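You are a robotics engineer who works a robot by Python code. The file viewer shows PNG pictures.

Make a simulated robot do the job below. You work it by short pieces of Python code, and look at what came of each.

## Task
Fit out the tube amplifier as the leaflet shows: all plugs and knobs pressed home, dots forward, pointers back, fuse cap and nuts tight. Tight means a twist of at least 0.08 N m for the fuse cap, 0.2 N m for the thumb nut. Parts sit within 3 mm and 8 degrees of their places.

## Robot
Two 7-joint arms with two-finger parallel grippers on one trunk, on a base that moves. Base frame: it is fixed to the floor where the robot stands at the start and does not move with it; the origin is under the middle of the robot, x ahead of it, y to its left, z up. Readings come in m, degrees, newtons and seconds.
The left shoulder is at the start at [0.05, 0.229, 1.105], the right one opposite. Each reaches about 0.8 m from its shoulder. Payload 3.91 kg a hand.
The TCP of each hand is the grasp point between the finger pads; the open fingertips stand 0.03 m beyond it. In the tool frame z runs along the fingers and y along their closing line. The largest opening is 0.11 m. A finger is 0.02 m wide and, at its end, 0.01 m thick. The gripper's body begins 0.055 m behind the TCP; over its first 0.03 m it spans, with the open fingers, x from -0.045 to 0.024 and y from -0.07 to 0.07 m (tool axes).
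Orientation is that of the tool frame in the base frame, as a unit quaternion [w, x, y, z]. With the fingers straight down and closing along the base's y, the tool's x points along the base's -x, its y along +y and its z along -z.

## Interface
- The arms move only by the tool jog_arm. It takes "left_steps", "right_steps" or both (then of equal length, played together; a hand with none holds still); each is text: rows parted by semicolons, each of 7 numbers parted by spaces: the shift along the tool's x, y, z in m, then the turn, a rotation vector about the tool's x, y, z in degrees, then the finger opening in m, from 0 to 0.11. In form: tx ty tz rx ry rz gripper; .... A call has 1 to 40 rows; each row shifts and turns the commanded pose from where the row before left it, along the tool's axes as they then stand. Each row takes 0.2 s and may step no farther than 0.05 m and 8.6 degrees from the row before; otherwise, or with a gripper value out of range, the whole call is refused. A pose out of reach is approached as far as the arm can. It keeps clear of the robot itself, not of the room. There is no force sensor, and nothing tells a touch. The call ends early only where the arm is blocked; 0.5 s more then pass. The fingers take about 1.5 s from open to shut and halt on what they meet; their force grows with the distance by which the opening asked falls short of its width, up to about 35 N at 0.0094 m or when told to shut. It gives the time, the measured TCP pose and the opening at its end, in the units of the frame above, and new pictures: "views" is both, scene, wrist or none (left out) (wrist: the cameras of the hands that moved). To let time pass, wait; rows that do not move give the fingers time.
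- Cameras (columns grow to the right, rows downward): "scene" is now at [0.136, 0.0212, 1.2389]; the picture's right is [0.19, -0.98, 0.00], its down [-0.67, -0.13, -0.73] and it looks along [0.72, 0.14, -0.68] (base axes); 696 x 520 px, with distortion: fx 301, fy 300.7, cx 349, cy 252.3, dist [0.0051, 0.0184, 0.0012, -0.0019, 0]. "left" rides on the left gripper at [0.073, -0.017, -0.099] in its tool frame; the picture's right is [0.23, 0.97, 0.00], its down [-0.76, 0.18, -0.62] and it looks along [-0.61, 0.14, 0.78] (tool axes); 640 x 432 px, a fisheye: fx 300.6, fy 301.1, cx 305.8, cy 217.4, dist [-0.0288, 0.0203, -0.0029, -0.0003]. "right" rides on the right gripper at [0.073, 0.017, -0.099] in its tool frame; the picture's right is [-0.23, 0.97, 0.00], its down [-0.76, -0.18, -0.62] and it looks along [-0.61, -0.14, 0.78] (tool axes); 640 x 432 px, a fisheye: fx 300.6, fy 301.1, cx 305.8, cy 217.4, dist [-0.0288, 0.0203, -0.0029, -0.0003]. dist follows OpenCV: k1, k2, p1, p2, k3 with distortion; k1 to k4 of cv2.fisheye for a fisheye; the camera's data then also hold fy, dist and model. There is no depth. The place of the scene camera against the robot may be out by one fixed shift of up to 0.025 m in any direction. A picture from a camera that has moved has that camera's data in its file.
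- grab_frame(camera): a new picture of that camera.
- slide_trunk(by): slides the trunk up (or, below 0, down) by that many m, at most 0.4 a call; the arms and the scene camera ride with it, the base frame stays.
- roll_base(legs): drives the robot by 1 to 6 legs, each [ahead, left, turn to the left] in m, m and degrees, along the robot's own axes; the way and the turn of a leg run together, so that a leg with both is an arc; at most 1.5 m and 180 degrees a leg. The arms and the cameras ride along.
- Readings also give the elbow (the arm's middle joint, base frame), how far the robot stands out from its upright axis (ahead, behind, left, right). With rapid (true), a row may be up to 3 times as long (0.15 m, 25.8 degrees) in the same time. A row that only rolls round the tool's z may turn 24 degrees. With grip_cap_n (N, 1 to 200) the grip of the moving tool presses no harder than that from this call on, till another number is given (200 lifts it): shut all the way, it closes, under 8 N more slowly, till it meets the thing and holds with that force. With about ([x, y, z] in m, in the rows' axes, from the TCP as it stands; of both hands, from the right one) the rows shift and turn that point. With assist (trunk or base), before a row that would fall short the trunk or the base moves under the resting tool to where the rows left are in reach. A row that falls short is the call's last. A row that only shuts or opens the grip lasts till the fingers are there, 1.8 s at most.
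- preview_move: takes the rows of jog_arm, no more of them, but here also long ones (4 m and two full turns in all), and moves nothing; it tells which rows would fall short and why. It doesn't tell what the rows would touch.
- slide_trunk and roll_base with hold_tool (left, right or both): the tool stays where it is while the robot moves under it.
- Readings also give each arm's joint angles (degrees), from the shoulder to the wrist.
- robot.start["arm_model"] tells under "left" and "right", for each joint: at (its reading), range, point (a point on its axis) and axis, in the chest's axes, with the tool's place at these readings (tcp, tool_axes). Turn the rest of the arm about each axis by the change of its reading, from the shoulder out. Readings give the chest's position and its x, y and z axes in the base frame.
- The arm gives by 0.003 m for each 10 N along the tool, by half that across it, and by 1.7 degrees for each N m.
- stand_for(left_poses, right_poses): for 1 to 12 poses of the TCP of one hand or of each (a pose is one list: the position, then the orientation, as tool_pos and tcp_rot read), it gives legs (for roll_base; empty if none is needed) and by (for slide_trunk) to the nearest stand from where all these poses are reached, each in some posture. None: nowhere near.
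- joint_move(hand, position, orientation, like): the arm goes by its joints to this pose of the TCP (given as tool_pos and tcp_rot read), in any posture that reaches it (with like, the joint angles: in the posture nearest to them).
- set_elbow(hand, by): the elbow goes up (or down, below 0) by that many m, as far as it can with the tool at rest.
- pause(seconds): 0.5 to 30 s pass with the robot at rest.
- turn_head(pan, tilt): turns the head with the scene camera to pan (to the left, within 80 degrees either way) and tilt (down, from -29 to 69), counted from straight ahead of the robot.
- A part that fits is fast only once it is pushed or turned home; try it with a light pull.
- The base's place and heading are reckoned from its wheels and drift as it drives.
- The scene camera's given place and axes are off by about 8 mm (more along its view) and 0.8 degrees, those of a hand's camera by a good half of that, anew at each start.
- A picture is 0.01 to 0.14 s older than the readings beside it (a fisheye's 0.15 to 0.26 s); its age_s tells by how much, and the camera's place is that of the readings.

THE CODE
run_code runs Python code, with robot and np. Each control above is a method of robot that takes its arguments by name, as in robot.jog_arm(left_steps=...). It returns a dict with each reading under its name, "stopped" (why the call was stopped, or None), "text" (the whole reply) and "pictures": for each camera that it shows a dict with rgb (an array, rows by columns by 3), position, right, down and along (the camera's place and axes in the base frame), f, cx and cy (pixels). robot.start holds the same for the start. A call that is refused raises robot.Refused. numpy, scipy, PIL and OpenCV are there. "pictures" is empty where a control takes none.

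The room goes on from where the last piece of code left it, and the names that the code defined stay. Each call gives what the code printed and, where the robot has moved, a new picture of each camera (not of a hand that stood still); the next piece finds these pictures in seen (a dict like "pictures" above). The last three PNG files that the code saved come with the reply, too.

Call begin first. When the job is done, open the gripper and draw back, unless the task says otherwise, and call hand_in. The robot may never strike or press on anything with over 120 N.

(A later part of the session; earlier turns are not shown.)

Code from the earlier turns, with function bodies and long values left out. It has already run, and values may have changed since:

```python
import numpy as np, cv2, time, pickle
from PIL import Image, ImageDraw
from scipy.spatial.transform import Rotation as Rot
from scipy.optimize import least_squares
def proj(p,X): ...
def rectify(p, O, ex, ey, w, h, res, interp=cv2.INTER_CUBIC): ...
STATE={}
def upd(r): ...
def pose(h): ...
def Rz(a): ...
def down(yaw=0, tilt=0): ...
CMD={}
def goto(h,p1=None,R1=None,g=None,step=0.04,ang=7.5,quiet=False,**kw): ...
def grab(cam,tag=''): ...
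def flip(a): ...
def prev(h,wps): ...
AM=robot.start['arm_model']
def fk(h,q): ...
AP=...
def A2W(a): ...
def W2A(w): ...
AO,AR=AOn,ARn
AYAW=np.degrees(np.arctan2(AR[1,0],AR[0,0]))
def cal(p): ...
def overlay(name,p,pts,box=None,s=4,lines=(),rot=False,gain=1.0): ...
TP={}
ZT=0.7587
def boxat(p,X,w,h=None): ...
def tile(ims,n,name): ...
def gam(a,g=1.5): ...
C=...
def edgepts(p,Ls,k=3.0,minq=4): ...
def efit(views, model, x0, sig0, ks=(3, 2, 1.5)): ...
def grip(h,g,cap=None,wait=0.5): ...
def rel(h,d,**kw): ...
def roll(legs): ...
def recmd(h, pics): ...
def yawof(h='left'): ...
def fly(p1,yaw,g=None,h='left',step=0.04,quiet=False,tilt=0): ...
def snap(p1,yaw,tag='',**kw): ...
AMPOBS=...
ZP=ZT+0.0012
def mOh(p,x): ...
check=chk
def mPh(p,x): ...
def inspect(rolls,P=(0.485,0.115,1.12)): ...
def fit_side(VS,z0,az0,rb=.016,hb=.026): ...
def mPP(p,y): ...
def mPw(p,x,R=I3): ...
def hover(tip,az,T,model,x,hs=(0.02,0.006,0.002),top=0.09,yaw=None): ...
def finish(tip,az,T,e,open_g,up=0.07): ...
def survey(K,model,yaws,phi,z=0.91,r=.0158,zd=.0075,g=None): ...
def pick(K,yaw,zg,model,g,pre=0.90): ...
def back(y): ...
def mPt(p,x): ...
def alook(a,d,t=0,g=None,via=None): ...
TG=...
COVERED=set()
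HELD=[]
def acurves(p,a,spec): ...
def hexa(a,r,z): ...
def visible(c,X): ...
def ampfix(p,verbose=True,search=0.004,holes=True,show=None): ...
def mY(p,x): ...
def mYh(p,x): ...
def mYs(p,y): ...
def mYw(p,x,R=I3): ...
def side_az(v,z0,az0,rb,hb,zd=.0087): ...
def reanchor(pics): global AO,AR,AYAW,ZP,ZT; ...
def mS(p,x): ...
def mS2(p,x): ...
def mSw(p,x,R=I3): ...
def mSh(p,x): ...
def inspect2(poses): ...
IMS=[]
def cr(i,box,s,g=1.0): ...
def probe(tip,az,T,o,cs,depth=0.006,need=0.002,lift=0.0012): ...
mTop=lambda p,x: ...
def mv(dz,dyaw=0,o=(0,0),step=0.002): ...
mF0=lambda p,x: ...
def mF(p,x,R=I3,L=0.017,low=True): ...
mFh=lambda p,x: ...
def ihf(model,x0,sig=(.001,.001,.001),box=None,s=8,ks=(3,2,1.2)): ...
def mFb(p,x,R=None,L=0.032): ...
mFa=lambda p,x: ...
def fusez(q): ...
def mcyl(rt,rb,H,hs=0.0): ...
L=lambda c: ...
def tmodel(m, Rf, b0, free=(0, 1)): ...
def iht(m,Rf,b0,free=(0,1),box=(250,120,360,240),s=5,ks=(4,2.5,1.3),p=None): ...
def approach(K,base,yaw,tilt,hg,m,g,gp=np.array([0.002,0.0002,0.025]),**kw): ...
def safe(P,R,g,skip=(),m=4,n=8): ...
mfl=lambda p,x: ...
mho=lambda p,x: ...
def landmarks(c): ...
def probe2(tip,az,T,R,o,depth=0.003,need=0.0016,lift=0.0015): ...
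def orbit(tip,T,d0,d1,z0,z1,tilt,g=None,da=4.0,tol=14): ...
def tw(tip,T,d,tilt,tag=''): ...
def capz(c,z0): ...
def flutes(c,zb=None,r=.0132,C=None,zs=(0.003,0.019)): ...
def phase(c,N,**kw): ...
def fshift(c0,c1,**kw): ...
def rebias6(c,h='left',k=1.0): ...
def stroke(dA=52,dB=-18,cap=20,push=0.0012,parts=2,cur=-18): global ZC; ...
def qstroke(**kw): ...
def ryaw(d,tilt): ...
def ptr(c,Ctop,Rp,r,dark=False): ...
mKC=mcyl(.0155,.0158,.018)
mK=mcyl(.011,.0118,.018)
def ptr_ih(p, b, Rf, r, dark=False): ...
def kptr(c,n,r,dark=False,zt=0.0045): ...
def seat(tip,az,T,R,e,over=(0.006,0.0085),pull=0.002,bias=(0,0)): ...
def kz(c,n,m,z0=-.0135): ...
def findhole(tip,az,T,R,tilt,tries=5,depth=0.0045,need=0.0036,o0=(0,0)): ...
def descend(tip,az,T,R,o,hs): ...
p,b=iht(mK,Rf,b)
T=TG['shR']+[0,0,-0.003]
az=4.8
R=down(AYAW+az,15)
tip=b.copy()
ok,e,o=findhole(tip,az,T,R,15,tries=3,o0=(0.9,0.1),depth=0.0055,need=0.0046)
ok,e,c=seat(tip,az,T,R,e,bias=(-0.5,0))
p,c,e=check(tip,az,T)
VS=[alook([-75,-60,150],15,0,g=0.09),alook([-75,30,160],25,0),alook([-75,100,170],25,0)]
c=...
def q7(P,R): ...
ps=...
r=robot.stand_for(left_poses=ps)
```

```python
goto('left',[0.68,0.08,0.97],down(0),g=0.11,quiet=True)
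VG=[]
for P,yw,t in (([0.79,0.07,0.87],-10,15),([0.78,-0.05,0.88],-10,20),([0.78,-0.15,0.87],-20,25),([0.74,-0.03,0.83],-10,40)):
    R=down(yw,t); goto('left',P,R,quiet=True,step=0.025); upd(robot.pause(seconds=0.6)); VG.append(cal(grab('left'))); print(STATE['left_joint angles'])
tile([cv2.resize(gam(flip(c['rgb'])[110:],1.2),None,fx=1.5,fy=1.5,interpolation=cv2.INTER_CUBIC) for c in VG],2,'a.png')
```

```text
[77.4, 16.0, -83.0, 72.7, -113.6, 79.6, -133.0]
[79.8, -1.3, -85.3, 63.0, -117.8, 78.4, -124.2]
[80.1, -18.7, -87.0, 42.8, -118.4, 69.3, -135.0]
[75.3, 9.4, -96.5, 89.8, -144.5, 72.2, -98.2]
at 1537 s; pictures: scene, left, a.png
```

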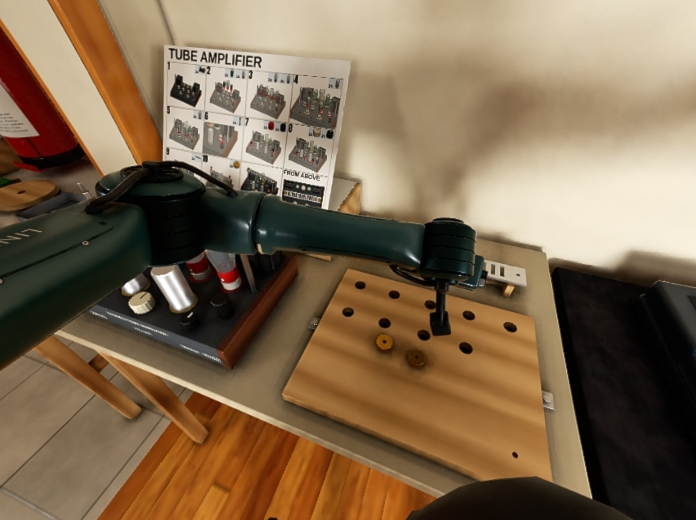

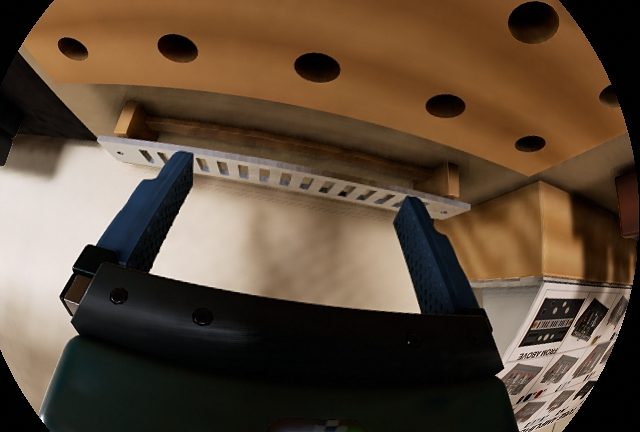

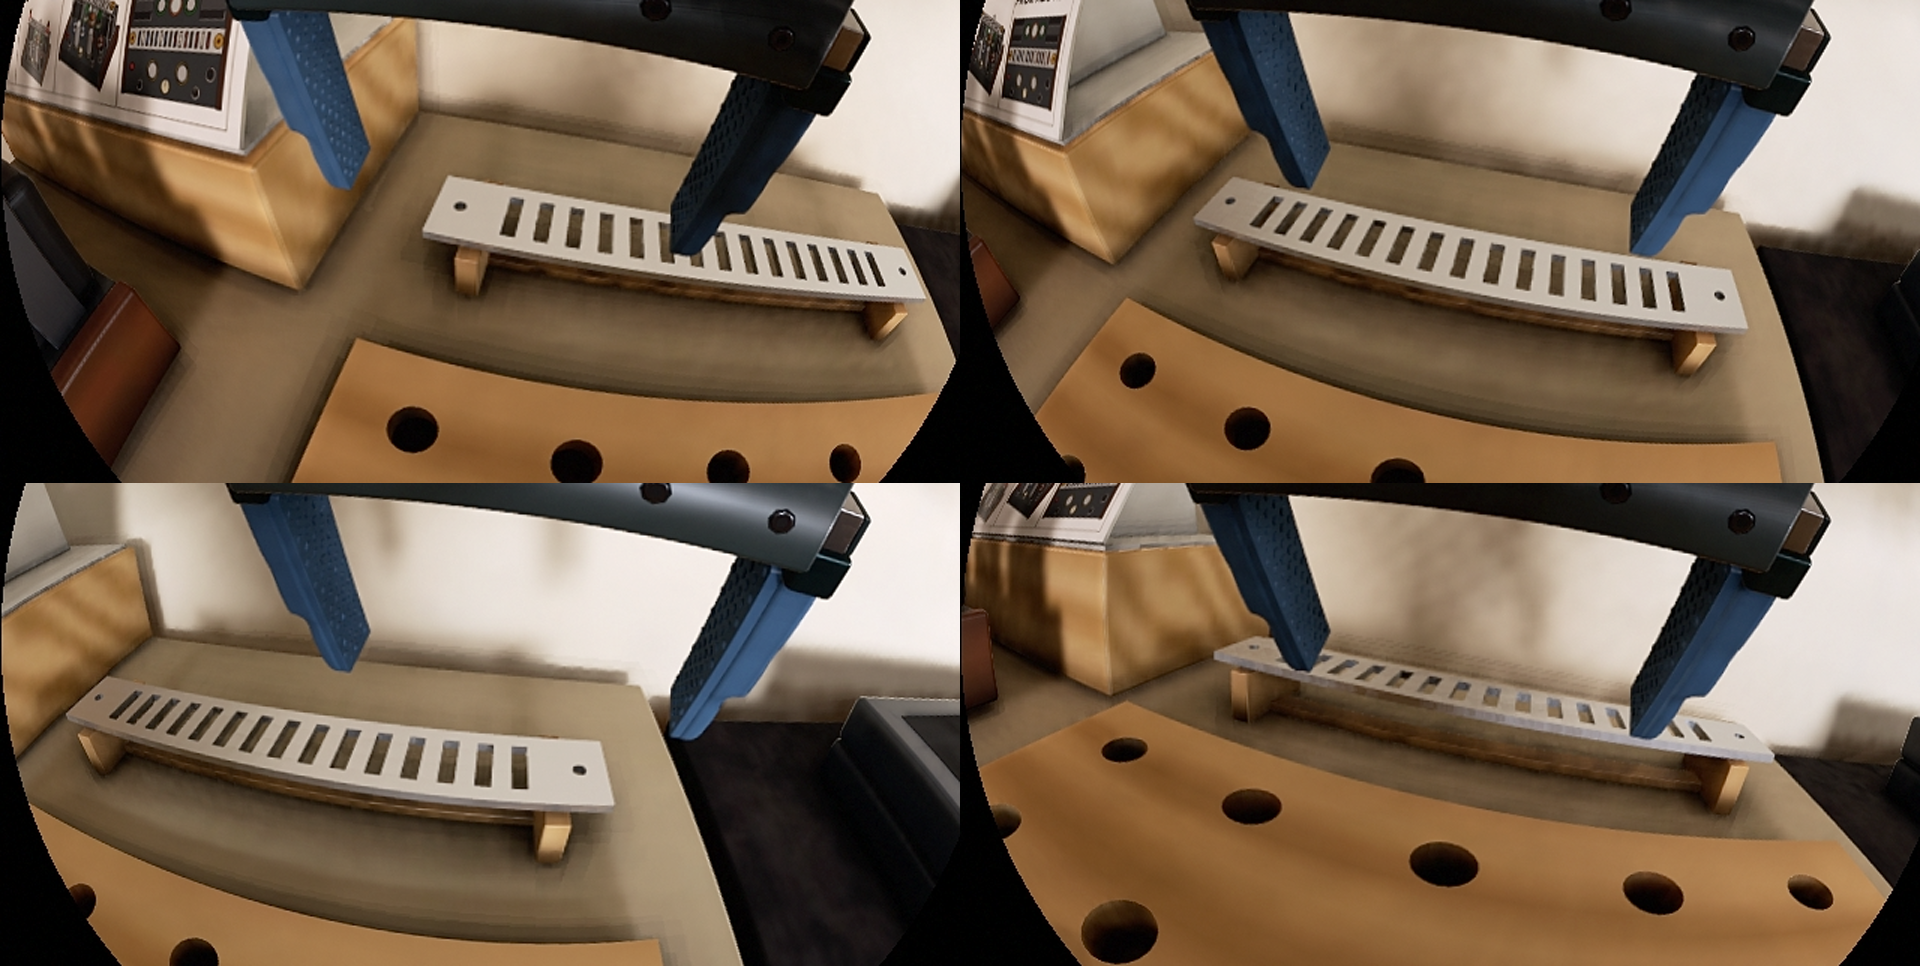

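```python
def px(i,X,Y):
    ox,oy=(i%2)*960,(i//2)*483
    return np.array([639-((X-ox+0.5)/1.5-0.5),431-(110+(Y-oy+0.5)/1.5-0.5)])
def tri3(obs,x0):
    s=least_squares(lambda X:np.concatenate([proj(VG[i],X)[0]-px(i,a,b) for i,a,b in obs]),x0,x_scale=0.001); return s.x,np.abs(s.fun).max()
pts=dict(hL=[(0,460,206),(1,1230,201),(2,98,697),(3,1254,647)],hR=[(0,903,271),(1,1719,295),(2,580,770),(3,1741,736)],
 cLF=[(0,423,233),(1,1194,222),(2,67,713),(3,1214,655)],cLB=[(0,448,176),(1,1233,177),(2,111,675)],cRF=[(0,925,299),(1,1747,328),(2,615,805),(3,1774,758)],cRB=[(1,1732,270),(2,601,741)],
 tabR=[(0,878,192),(1,1736,212),(2,640,686)],wallL=[(0,420,112),(2,152,636)],box=[(0,300,291),(1,1113,264),(3,1112,695)])
PG={}
for k,o in pts.items(): PG[k],m=tri3(o,[0.85,0,0.77]); print(k,(PG[k]*1000).round(1),round(m,1))
d=PG['hL']-PG['hR']; gy=np.degrees(np.arctan2(d[1],d[0]))-90; GC=(PG['hL']+PG['hR'])/2; GR=Rz(gy); print(np.linalg.norm(d),gy,GC)
for k in PG: print(k,(GR.T@(PG[k]-GC)*1000).round(1))
tile([gam(rectify(c,GC,-GR[:,1],-GR[:,0],0.36,0.07,0.0002),1.0) for c in VG[:3]],1,'a.png')
```

```text
hL [862.   92.2 776.5] 0.6
hR [ 814.3 -199.9  775.3] 1.1
cLF [842.  109.6 774.4] 2.6
cLB [889.8 102.8 774.3] 1.4
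cRF [ 791.2 -211.3  772.7] 0.7
cRB [ 834.5 -217.8  775.4] 0.2
tabR [ 941.5 -297.7  737.7] 1.5
wallL [1006.7  143.6  743.6] 0.8
box [816.1 178.5 743.7] 1.3
0.2959829964947203 -9.278058228044713 [ 0.8382 -0.0539  0.7759]
hL [  0.  148.    0.6]
hR [  -0.  -148.    -0.6]
cLF [-22.6 161.9  -1.5]
cLB [ 25.7 163.   -1.6]
cRF [ -21.  -162.9   -3.2]
cRB [  22.8 -162.4   -0.5]
tabR [ 141.3 -224.   -38.2]
wallL [134.5 222.1 -32.2]
box [-59.3 225.8 -32.2]
at 1537 s; pictures: a.png
```

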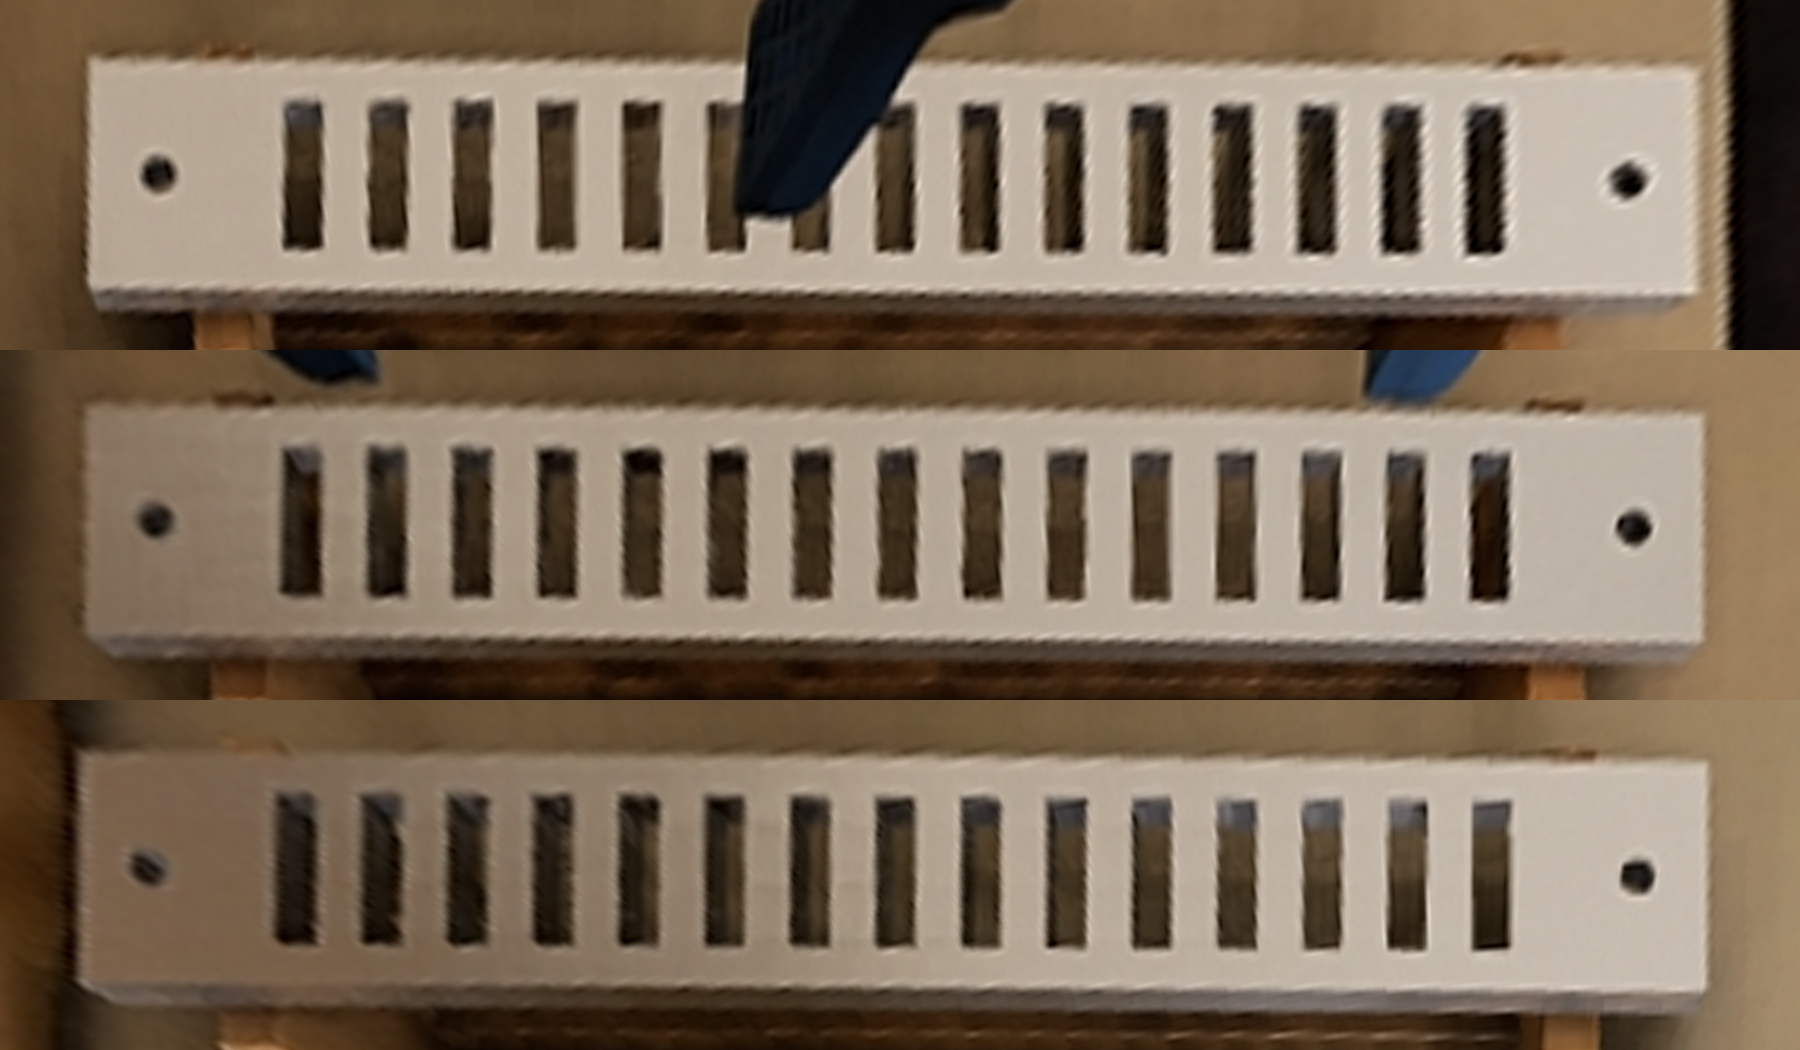

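```python
goto('left',[0.70,0.02,0.92],down(0,10),g=0.07,quiet=True); goto('left',[0.62,0.15,1.04],down(10),quiet=True)
def aview(a,d,t=0):
    fly(A2W(np.array(a)/1000),AYAW+d,quiet=True,tilt=t); upd(robot.pause(seconds=0.6)); return ampfix(grab('left'),ks=(4,2.5,1.2))
VP={'pR':[aview([0,-148,178],15),aview([0,-148,178],55),aview([0,-148,178],95)]}
aview([-10,0,200],90)
VP['pL']=[aview([0,148,178],95),aview([0,148,178],30),aview([0,148,178],270),aview([0,148,178],320)]
fly(A2W([-0.03,0.1,0.22]),100,quiet=True)
tile([overlay(None,c,[],boxat(c,A2W(TG[n]+[0,0,.125]),50,60),9,rot=True,gain=1.3,lines=acurves(c,TG[n],[('c',.003,.1355,-180,180),('c',.005,.119,-180,180)])) for n in VP for c in VP[n]],4,'a.png')
```

```text
used [] 224 med 0.17 dx [ 0.3 -1.1 -2.5] [0.24 0.01 0.11]
used [] 156 med 0.20 dx [-0.4 -0.2 -1.8] [ 0.11 -0.11  0.06]
used [] 154 med 0.23 dx [-0.9 -0.3 -2.8] [0.25 0.01 0.06]
used [] 265 med 0.17 dx [ 0.4 -0.9 -0.5] [0.14 0.07 0.05]
used [] 95 med 0.19 dx [ 1.5  1.5 -3.6] [-0.04 -0.   -0.02]
used [] 149 med 0.17 dx [ 0.4  0.2 -0.2] [-0.02  0.03 -0.08]
used [] 122 med 0.15 dx [ 0.1  0.2 -0.7] [-0.03  0.02  0.1 ]
used [] 230 med 0.19 dx [ 1.1  1.5 -1.5] [-0.31  0.1  -0.03]
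at 1570 s; pictures: scene, left, a.png
```

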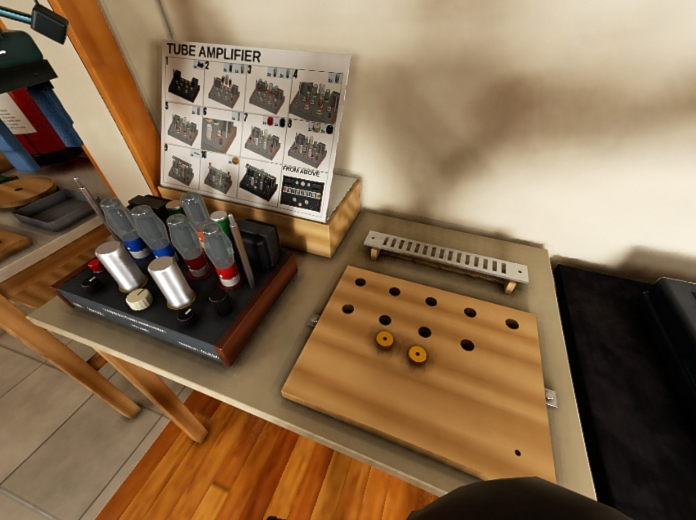

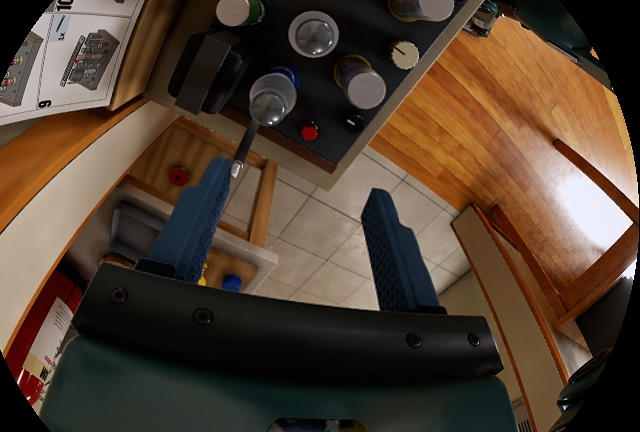

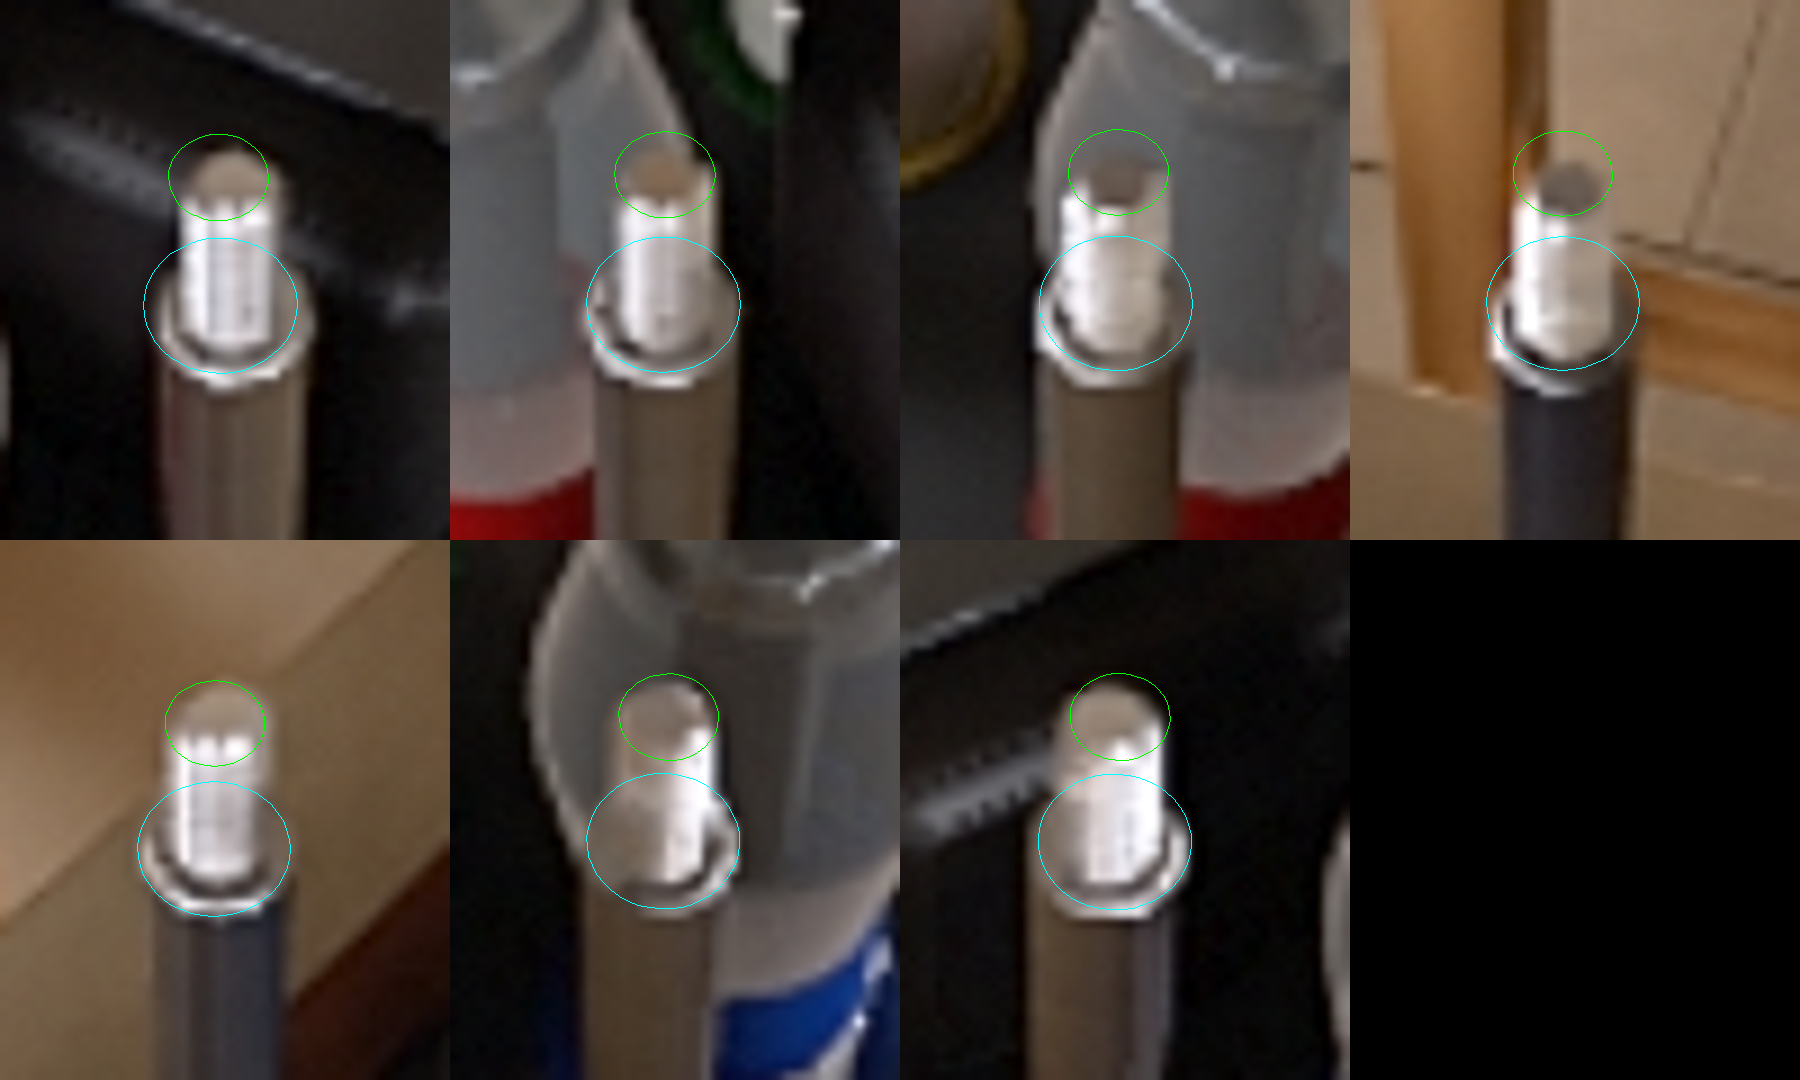

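```python
fly([0.56,0.30,1.06],80,quiet=True)
print(STATE.get('head pan, tilt'),[k for k in STATE if 'head' in k])
hp=[STATE[k] for k in STATE if k.startswith('head')][0]
ims=[]
for pan,tilt in ((-78,30),(-70,65),(0,69),(70,60)):
    r=upd(robot.turn_head(pan=pan,tilt=tilt)); ims.append(r['pictures']['scene']['rgb'])
upd(robot.turn_head(pan=hp[0],tilt=hp[1])); tile(ims,2,'a.png')
```

```text
[11.2, 43.1] ['robot x, y, heading', 'head pan, tilt']
at 1580 s; pictures: scene, left, a.png
```

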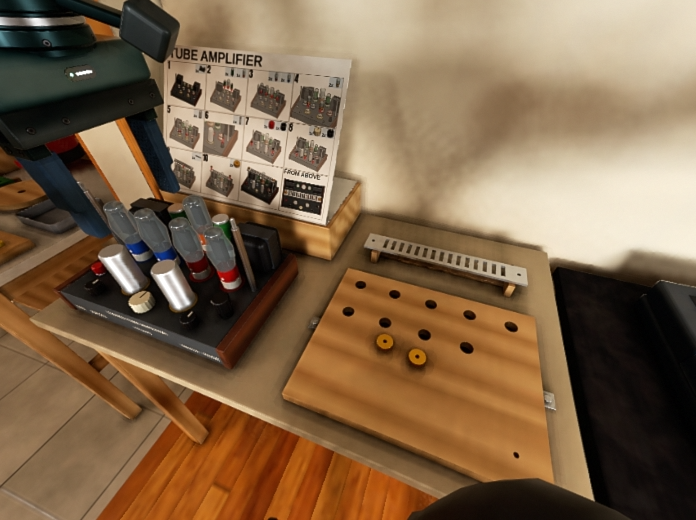

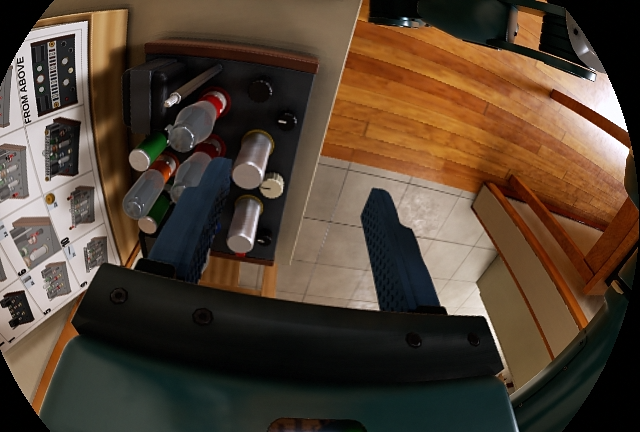

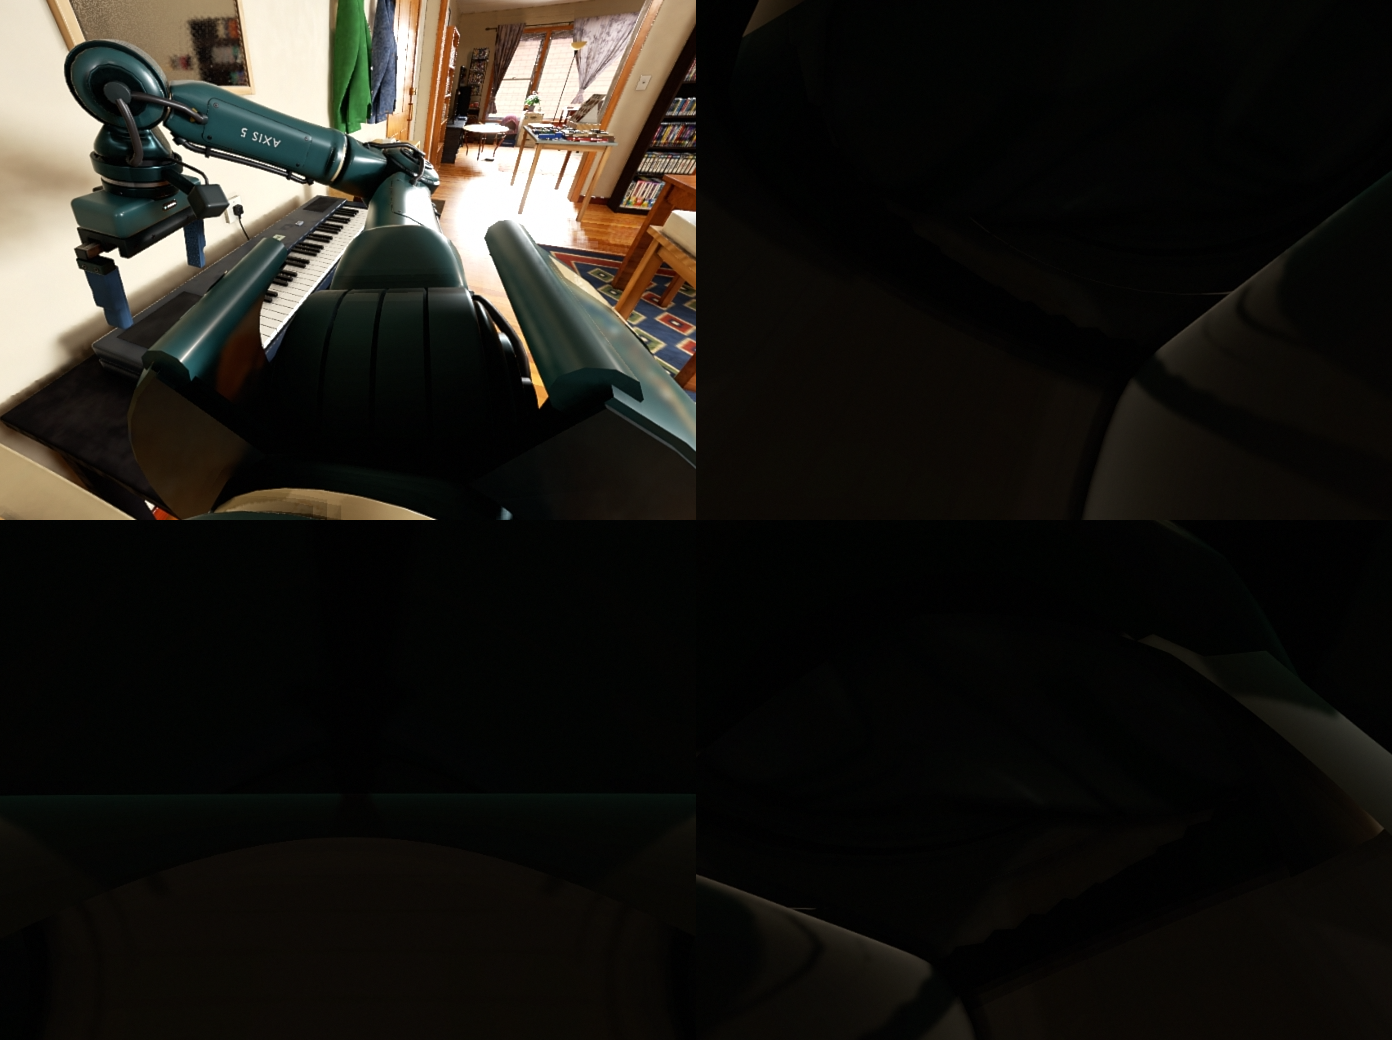

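```python
roll([[0,0,-26]]); print(CMD['left'][0],yawof(),STATE['left_joint angles'])
upd(robot.turn_head(pan=35,tilt=40))
prev('left',[([0.75,0.0,0.95],down(80.5)),([0.838,-0.054,0.88],down(80.5)),([0.838,-0.054,0.79],down(80.5))])
prev('left',[([0.66,0.25,1.06],down(80.5)),(A2W([0,0,0.22]),down(80.5)),(A2W([0,0,0.14]),down(80.5))])
```

```text
[0.2107, 0.0194, -25.9] [0.2125, 0.0202, 1.1066] head pan, tilt: [11.3, 43.0]
[0.6462 0.1182 1.0611] 54.00130505102944 [109.1, 67.4, -81.8, 121.4, -69.7, 107.9, -42.3]
every row is in reach
every row is in reach
at 1584 s; pictures: scene, right, left
```

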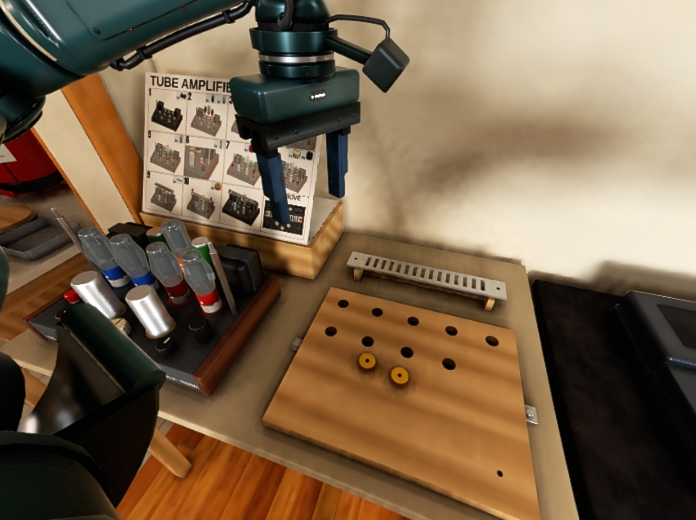

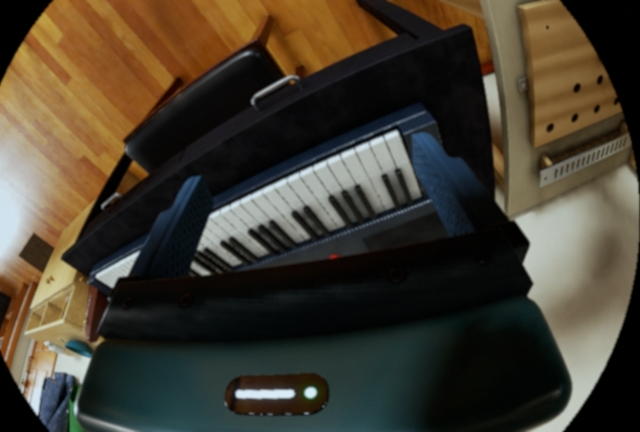

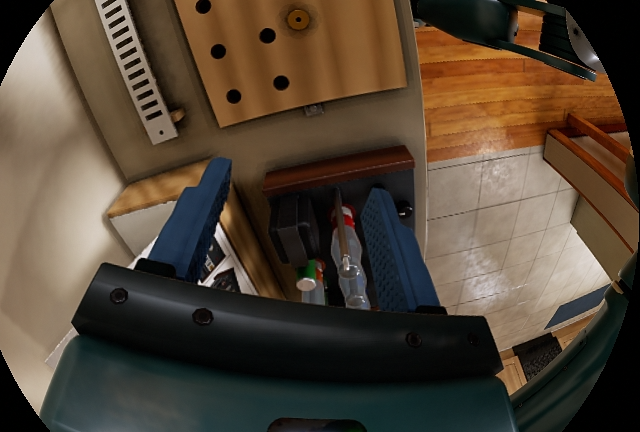

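```python
pics=[]
for a,d in (([-40,-80,215],60),([-30,0,215],90),([-50,0,215],25),([-30,60,215],100)):
    fly(A2W(np.array(a)/1000),AYAW+d,quiet=True,g=0.09); upd(robot.pause(seconds=0.6)); pics.append(grab('left')); print(STATE['left_joint angles'])
def reanchor2(pics,ks=(8,5,3,2,1.3)):
    global AO,AR,AYAW,ZT,ZP,GC,GR
    V=[cal(p) for p in pics]; tot=np.zeros(4)
    for c in V: c['sq']=np.sqrt(c['rgb'].astype(np.float32)/255)*255
    for k in ks:
        D=[]
        for c in V:
            L=landmarks(c) if k<=3 else acurves(c,np.r_[-.0634,.0525,0],[('c',.01605,.06595,-180,180)])+acurves(c,np.r_[-.0632,-.0524,0],[('c',.01605,.0659,-180,180)])+acurves(c,TG['shM'],[('c',.0158,.004,90,270)])
            E=np.vstack(L); vis=visible(c,E); U,N,w=edgepts(c,L,k); w=w*vis; ok=w>0; D.append((c,W2A(E[ok]),U[ok],N[ok],w[ok]))
        f=lambda x:np.concatenate([((proj(c,AO+x[:3]+X@(Rz(x[3])@AR).T)-U)*N).sum(1)*w/max(0.5,k/4) for c,X,U,N,w in D]+[x[:3]/0.01,[x[3]/0.5]])
        s=least_squares(f,np.zeros(4),x_scale=[.001,.001,.001,.1],loss='cauchy'); x=s.x; tot+=x
        for q in TP: TP[q]=AO+x[:3]+Rz(x[3])@(TP[q]-AO)
        GC=AO+x[:3]+Rz(x[3])@(GC-AO); GR=Rz(x[3])@GR
        AO=AO+x[:3]; AR=Rz(x[3])@AR; AYAW+=x[3]; ZT+=x[2]; ZP+=x[2]
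        print(k,len(s.fun),(tot[:3]*1000).round(2),round(tot[3],2),'med %.2f'%(np.median(np.abs(s.fun))*max(0.5,k/4)))
def lmshow(c): return overlay(None,c,[],(100,0,520,260),2,lines=landmarks(c),rot=True,gain=1.4)
tile([lmshow(cal(p)) for p in pics],2,'a.png')
```

```text
[101.9, 109.6, -75.4, 121.4, -79.5, 114.0, -89.8]
[81.7, 114.9, -64.0, 107.9, -80.8, 106.6, -78.2]
[70.7, 121.8, -59.3, 110.9, -75.5, 99.3, -145.5]
[61.0, 120.6, -57.2, 96.6, -75.0, 95.4, -82.4]
at 1595 s; pictures: scene, left, a.png
```

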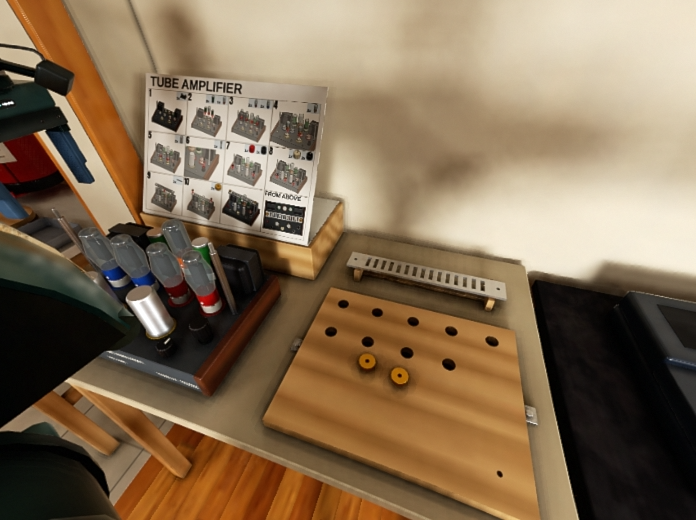

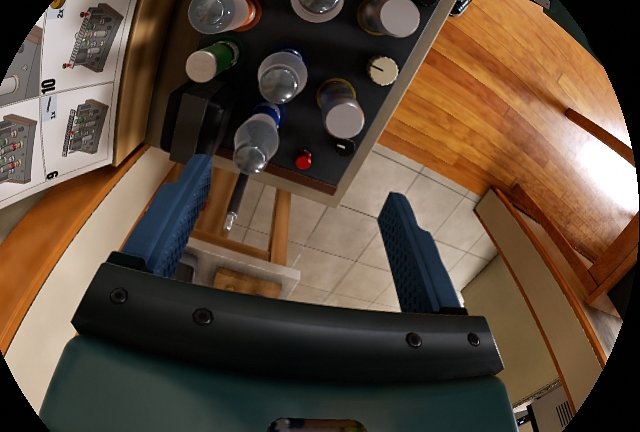

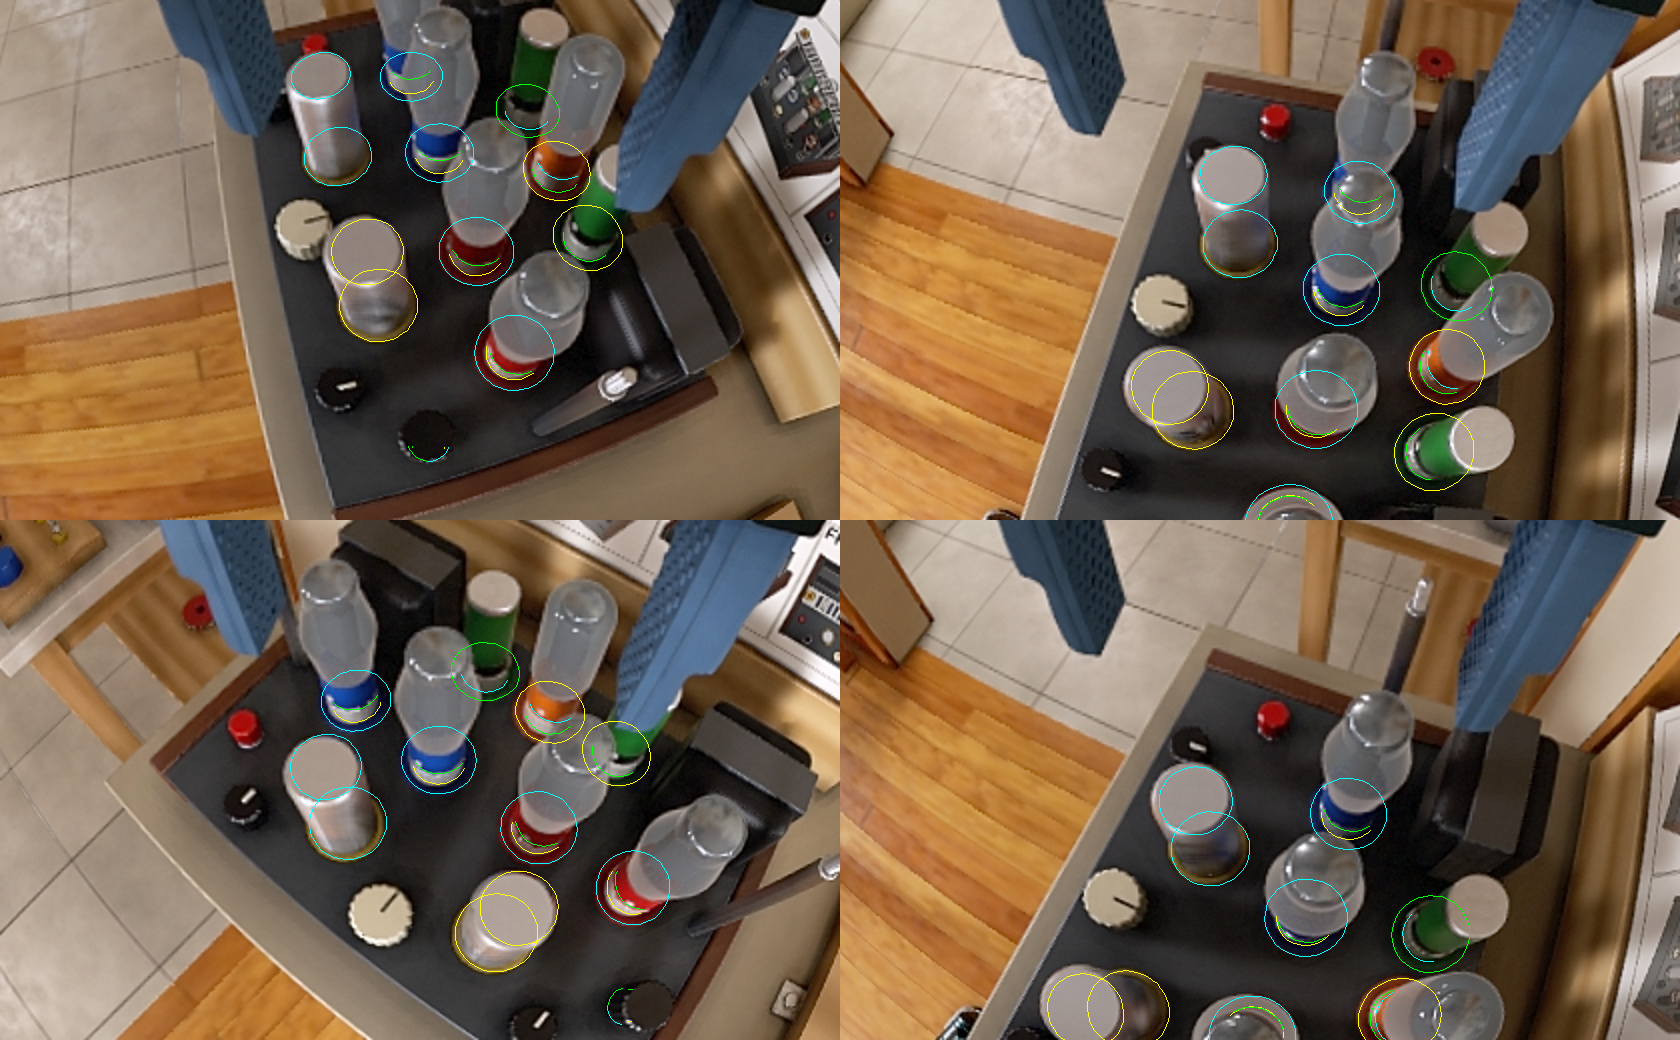

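```python
old=[c for c in VS+VP['pR']+VP['pL'] if c['n']>140]
EXTRA={}
def visviews(a,need=0.9):
    out=[]
    for c in old:
        E=np.vstack(acurves(c,a,[('c',.0125,0.001,-180,180)])); u=proj(c,E)
        if (visible(c,E)&(u[:,1]>5)).mean()>need: out.append(c)
    return out
for n,a0,r0 in (('gL',np.r_[AP['gL'][:2],.0665],.0135),('gR',np.r_[AP['gR'][:2],.0665],.0135),('kM',np.r_[TG['shM'][:2],.0046],.0157)):
    vs=visviews(a0); span=(90,270) if n!='kM' else (100,260)
    xx,inf=efit(vs,lambda p,x:acurves(p,x[:3],[('c',x[3],0,*span)]+([('c',x[3],0,-60,60)] if n!='kM' else [])),np.r_[a0,r0],[.001,.001,.001,.001]); EXTRA[n]=xx; print(n,len(vs),(xx*1000).round(2),inf['med'])
_lm1=landmarks
def landmarks(c):
    L=_lm1(c)
    for n,xx in EXTRA.items(): L+=acurves(c,xx[:3],[('c',xx[3],0,90,270)]+([('c',xx[3],0,-60,60)] if n!='kM' else []))
    return L
print({k:AMPOBS[k][1] for k in('gL','b1','O')})
for n in('gL','gR'): AMPOBS[n]=(AP[n][:2],[(.0145,0,.062),(.012,0,.065)])
AMPOBS['kM']=(TG['shM'][:2],[(.0155,-.016,.0035)])
reanchor2(pics); recmd('left',pics)
for p in pics: ampfix(p)
```

```text
gL 3 [68.24 49.96 66.05 14.25] 0.24
gR 3 [ 68.43 -50.29  65.06  14.41] 0.14
kM 3 [-93.15  -0.06   3.37  15.56] 0.19
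{'gL': [(0.0145, 0, 0.0665)], 'b1': [(0.0215, 0, 0.07), (0.019, 0, 0.08), (0.016, 0, 0.105)], 'O': [(0.018, 0, 0.1)]}
8 435 [-2.14  0.31  1.14] -0.06 med 0.86
5 433 [-2.03  0.37  1.15] -0.08 med 0.87
3 1345 [-1.54  0.69  0.65] 0.04 med 0.40
2 1326 [-1.46  0.71  0.51] 0.05 med 0.35
1.3 1280 [-1.41  0.72  0.34] 0.05 med 0.32
cmd shift [0.2 0.3 0.6] [0.07 0.03 0.12]
used [] 318 med 0.18 dx [-0.1 -1.5 -1.3] [0.29 0.03 0.02]
used [] 358 med 0.16 dx [-0.3 -0.4 -0.2] [ 0.22 -0.01 -0.04]
used [] 348 med 0.17 dx [ 0.2 -1.   0.6] [ 0.1  -0.    0.04]
used [] 245 med 0.18 dx [ 0.6 -0.5 -1.2] [0.07 0.11 0.02]
at 1595 s; pictures: none, as the robot has not moved
```

```python
def seg(a,b,n): return np.array(a,float)+np.linspace(0,1,n)[:,None]*(np.array(b,float)-np.array(a,float))
def gpts(ks=range(-4,5),rim=True):
    L=[]
    for k in ks:
        v=k*0.017
        for s in(1,-1):
            L.append(seg([-.011,v+s*.004,0],[.011,v+s*.004,0],5)); L.append(seg([s*.015,v-.0015,0],[s*.015,v+.0015,0],3))
    if rim:
        for s in(1,-1): L.append(seg([s*.023,-.072,0],[s*.023,-.03,0],10))
    return L
GL=gpts()
def gpose(x,C0,R0): return C0+x[:3],Rot.from_rotvec(x[3:6]).as_matrix()@R0
def gfit(v,C0,R0,L=None,ks=(5,3,1.5),sig=(.003,.003,.003,.02,.02,.02)):
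    L=GL if L is None else L
    def m(p,x):
        C,R=gpose(x,C0,R0); return [C+l@R.T for l in L]
    x,inf=efit([v],m,np.zeros(6),sig,ks=ks); C,R=gpose(x,C0,R0); return C,R,inf,m(v,x)
IMS.clear()
fly([0.66,0.25,1.06],80,quiet=True,g=0.064); fly([0.76,0.02,0.97],80.5,quiet=True)
GY=AYAW; c=snap(GC+[0,0,0.08],GY+90)
C,Rg,inf,Ls=gfit(c,GC,Rz(GY),L=gpts(range(-4,6)),ks=(7,4,2,1.5)); print(((C-GC)*1000).round(2),np.degrees(Rot.from_matrix(Rg).as_rotvec()).round(2),inf['med'],inf['sd'])
overlay('a.png',c,[],(180,0,430,320),3,lines=Ls,rot=True)
```

```text
NOTE ['left hand out of reach, approached as far as the arm can: row 2 (row 2: joint 1, 2 at its end (1 is at the shoulder); short by 0.007 m and 0.0 degrees)']
time: 1599.6
left_tool_pos: [0.7958, -0.0133, 0.9182]
left_tcp_rot: [-0.001, -0.647, 0.762, 0.001]
left_finger_gap: 0.0639
left_joint angles: [-66.1, 147.2, 51.4, 81.3, -64.9, 70.0, -36.4]
left_elbow: [0.6524, 0.2343, 1.206]
left hand out of reach, approached as far as the arm can: row 2 (row 2: joint 1, 2 at its end (1 is at the shoulder); short by 0.007 m and 0.0 degrees)
right_tool_pos: [0.3387, -0.466, 1.0408]
right_tcp_rot: [0.086, 0.225, 0.97, -0.02]
right_finger_gap: 0.1098
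right_joint angles: [170.0, 91.2, -143.1, 126.2, -80.7, 104.1, -143.2]
right_elbow: [0.0372, -0.4922, 1.11]
left joints allow a turn about the tool's z of: [130.0, -200.0]
trunk travel left (down, up): [-0.326, 0.177]
robot x, y, heading: [0.2107, 0.0195, -25.9]
stands out: [0.599, 0.295, 0.458, 0.602]
chest position: [0.2131, 0.0203, 1.1065]
chest axes: [[0.8987, -0.4386, 0.0003], [0.4386, 0.8987, 0.0003], [-0
cmd [ 0.8372 -0.053   0.8562] err (array([-41.388 ,  39.7162,  61.9695]), array([0.0133, 0.1616, 0.1008]))
Traceback (most recent call last):
  File "code192", line 20, in <module>
    GY=AYAW; c=snap(GC+[0,0,0.08],GY+90)
               ~~~~^^^^^^^^^^^^^^^^^^^^^
Short
at 1600 s; pictures: scene, left
```

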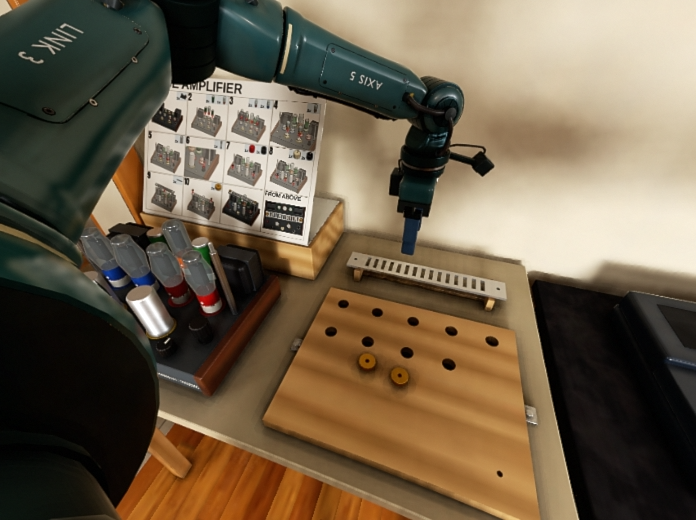

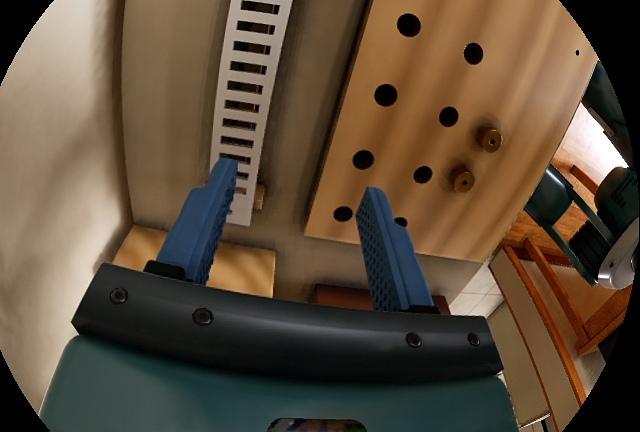

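```python
m=AM['left']; print(np.array(m['range'])); print(np.array(m['axis']).round(2)); print(np.array(m['point']).round(3)); print(m['at'])
CA=np.array(STATE['chest axes']); CP=np.array(STATE['chest position']); print(CA)
q=np.array(STATE['left_joint angles']); a,B,pts=fk('left',q)
for M in (CA,CA.T): print((M@a+CP).round(4),(M@pts[3]+CP).round(4))
print(pose('left')[0],STATE['left_elbow'])
```

```text
[[ -66.  170.]
 [ -23.  147.]
 [-147.  147.]
 [   2.  144.]
 [-164.  164.]
 [-115.  115.]
 [-172.  172.]]
[[ 0.   -1.    0.  ]
 [-0.17  0.    0.99]
 [-0.57 -0.81 -0.1 ]
 [ 0.26 -0.07 -0.96]
 [-0.53  0.82 -0.21]
 [ 0.84  0.55 -0.  ]
 [-0.    0.    1.  ]]
[[0.05  0.165 0.   ]
 [0.05  0.229 0.   ]
 [0.103 0.305 0.009]
 [0.243 0.47  0.035]
 [0.31  0.403 0.059]
 [0.419 0.236 0.101]
 [0.419 0.236 0.046]]
[99.62, 54.56, -82.9, 110.01, -79.45, 101.99, -123.05]
[[ 0.8987 -0.4386  0.0003]
 [ 0.4386  0.8987  0.0003]
 [-0.0004 -0.0001  1.    ]]
[0.5979 0.4597 0.9189] [0.3154 0.4973 1.2039]
[ 0.7964 -0.0127  0.9194] [0.652  0.2332 1.2043]
[ 0.7958 -0.0133  0.9182] [0.6524, 0.2343, 1.206]
at 1600 s; pictures: none, as the robot has not moved
```

```python
prev('left',[([0.74,0.04,0.99],down(80.5)),([0.66,0.17,1.06],down(80.5))])
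fly([0.74,0.04,0.99],80.5); print(STATE['left_elbow']); fly([0.66,0.15,1.06],80.5); print(STATE['left_elbow'])
```

```text
every row is in reach
at [0.7384 0.0429 0.9873] yaw 80.5 q [-51.3, 134.4, 50.6, 101.1, -65.9, 76.2, -30.0]
[0.6179, 0.309, 1.2363]
at [0.6602 0.1496 1.0571] yaw 80.5 q [-28.9, 111.0, 48.8, 120.7, -65.1, 95.0, -28.2]
[0.5446, 0.4275, 1.2112]
at 1602 s; pictures: scene, left
```

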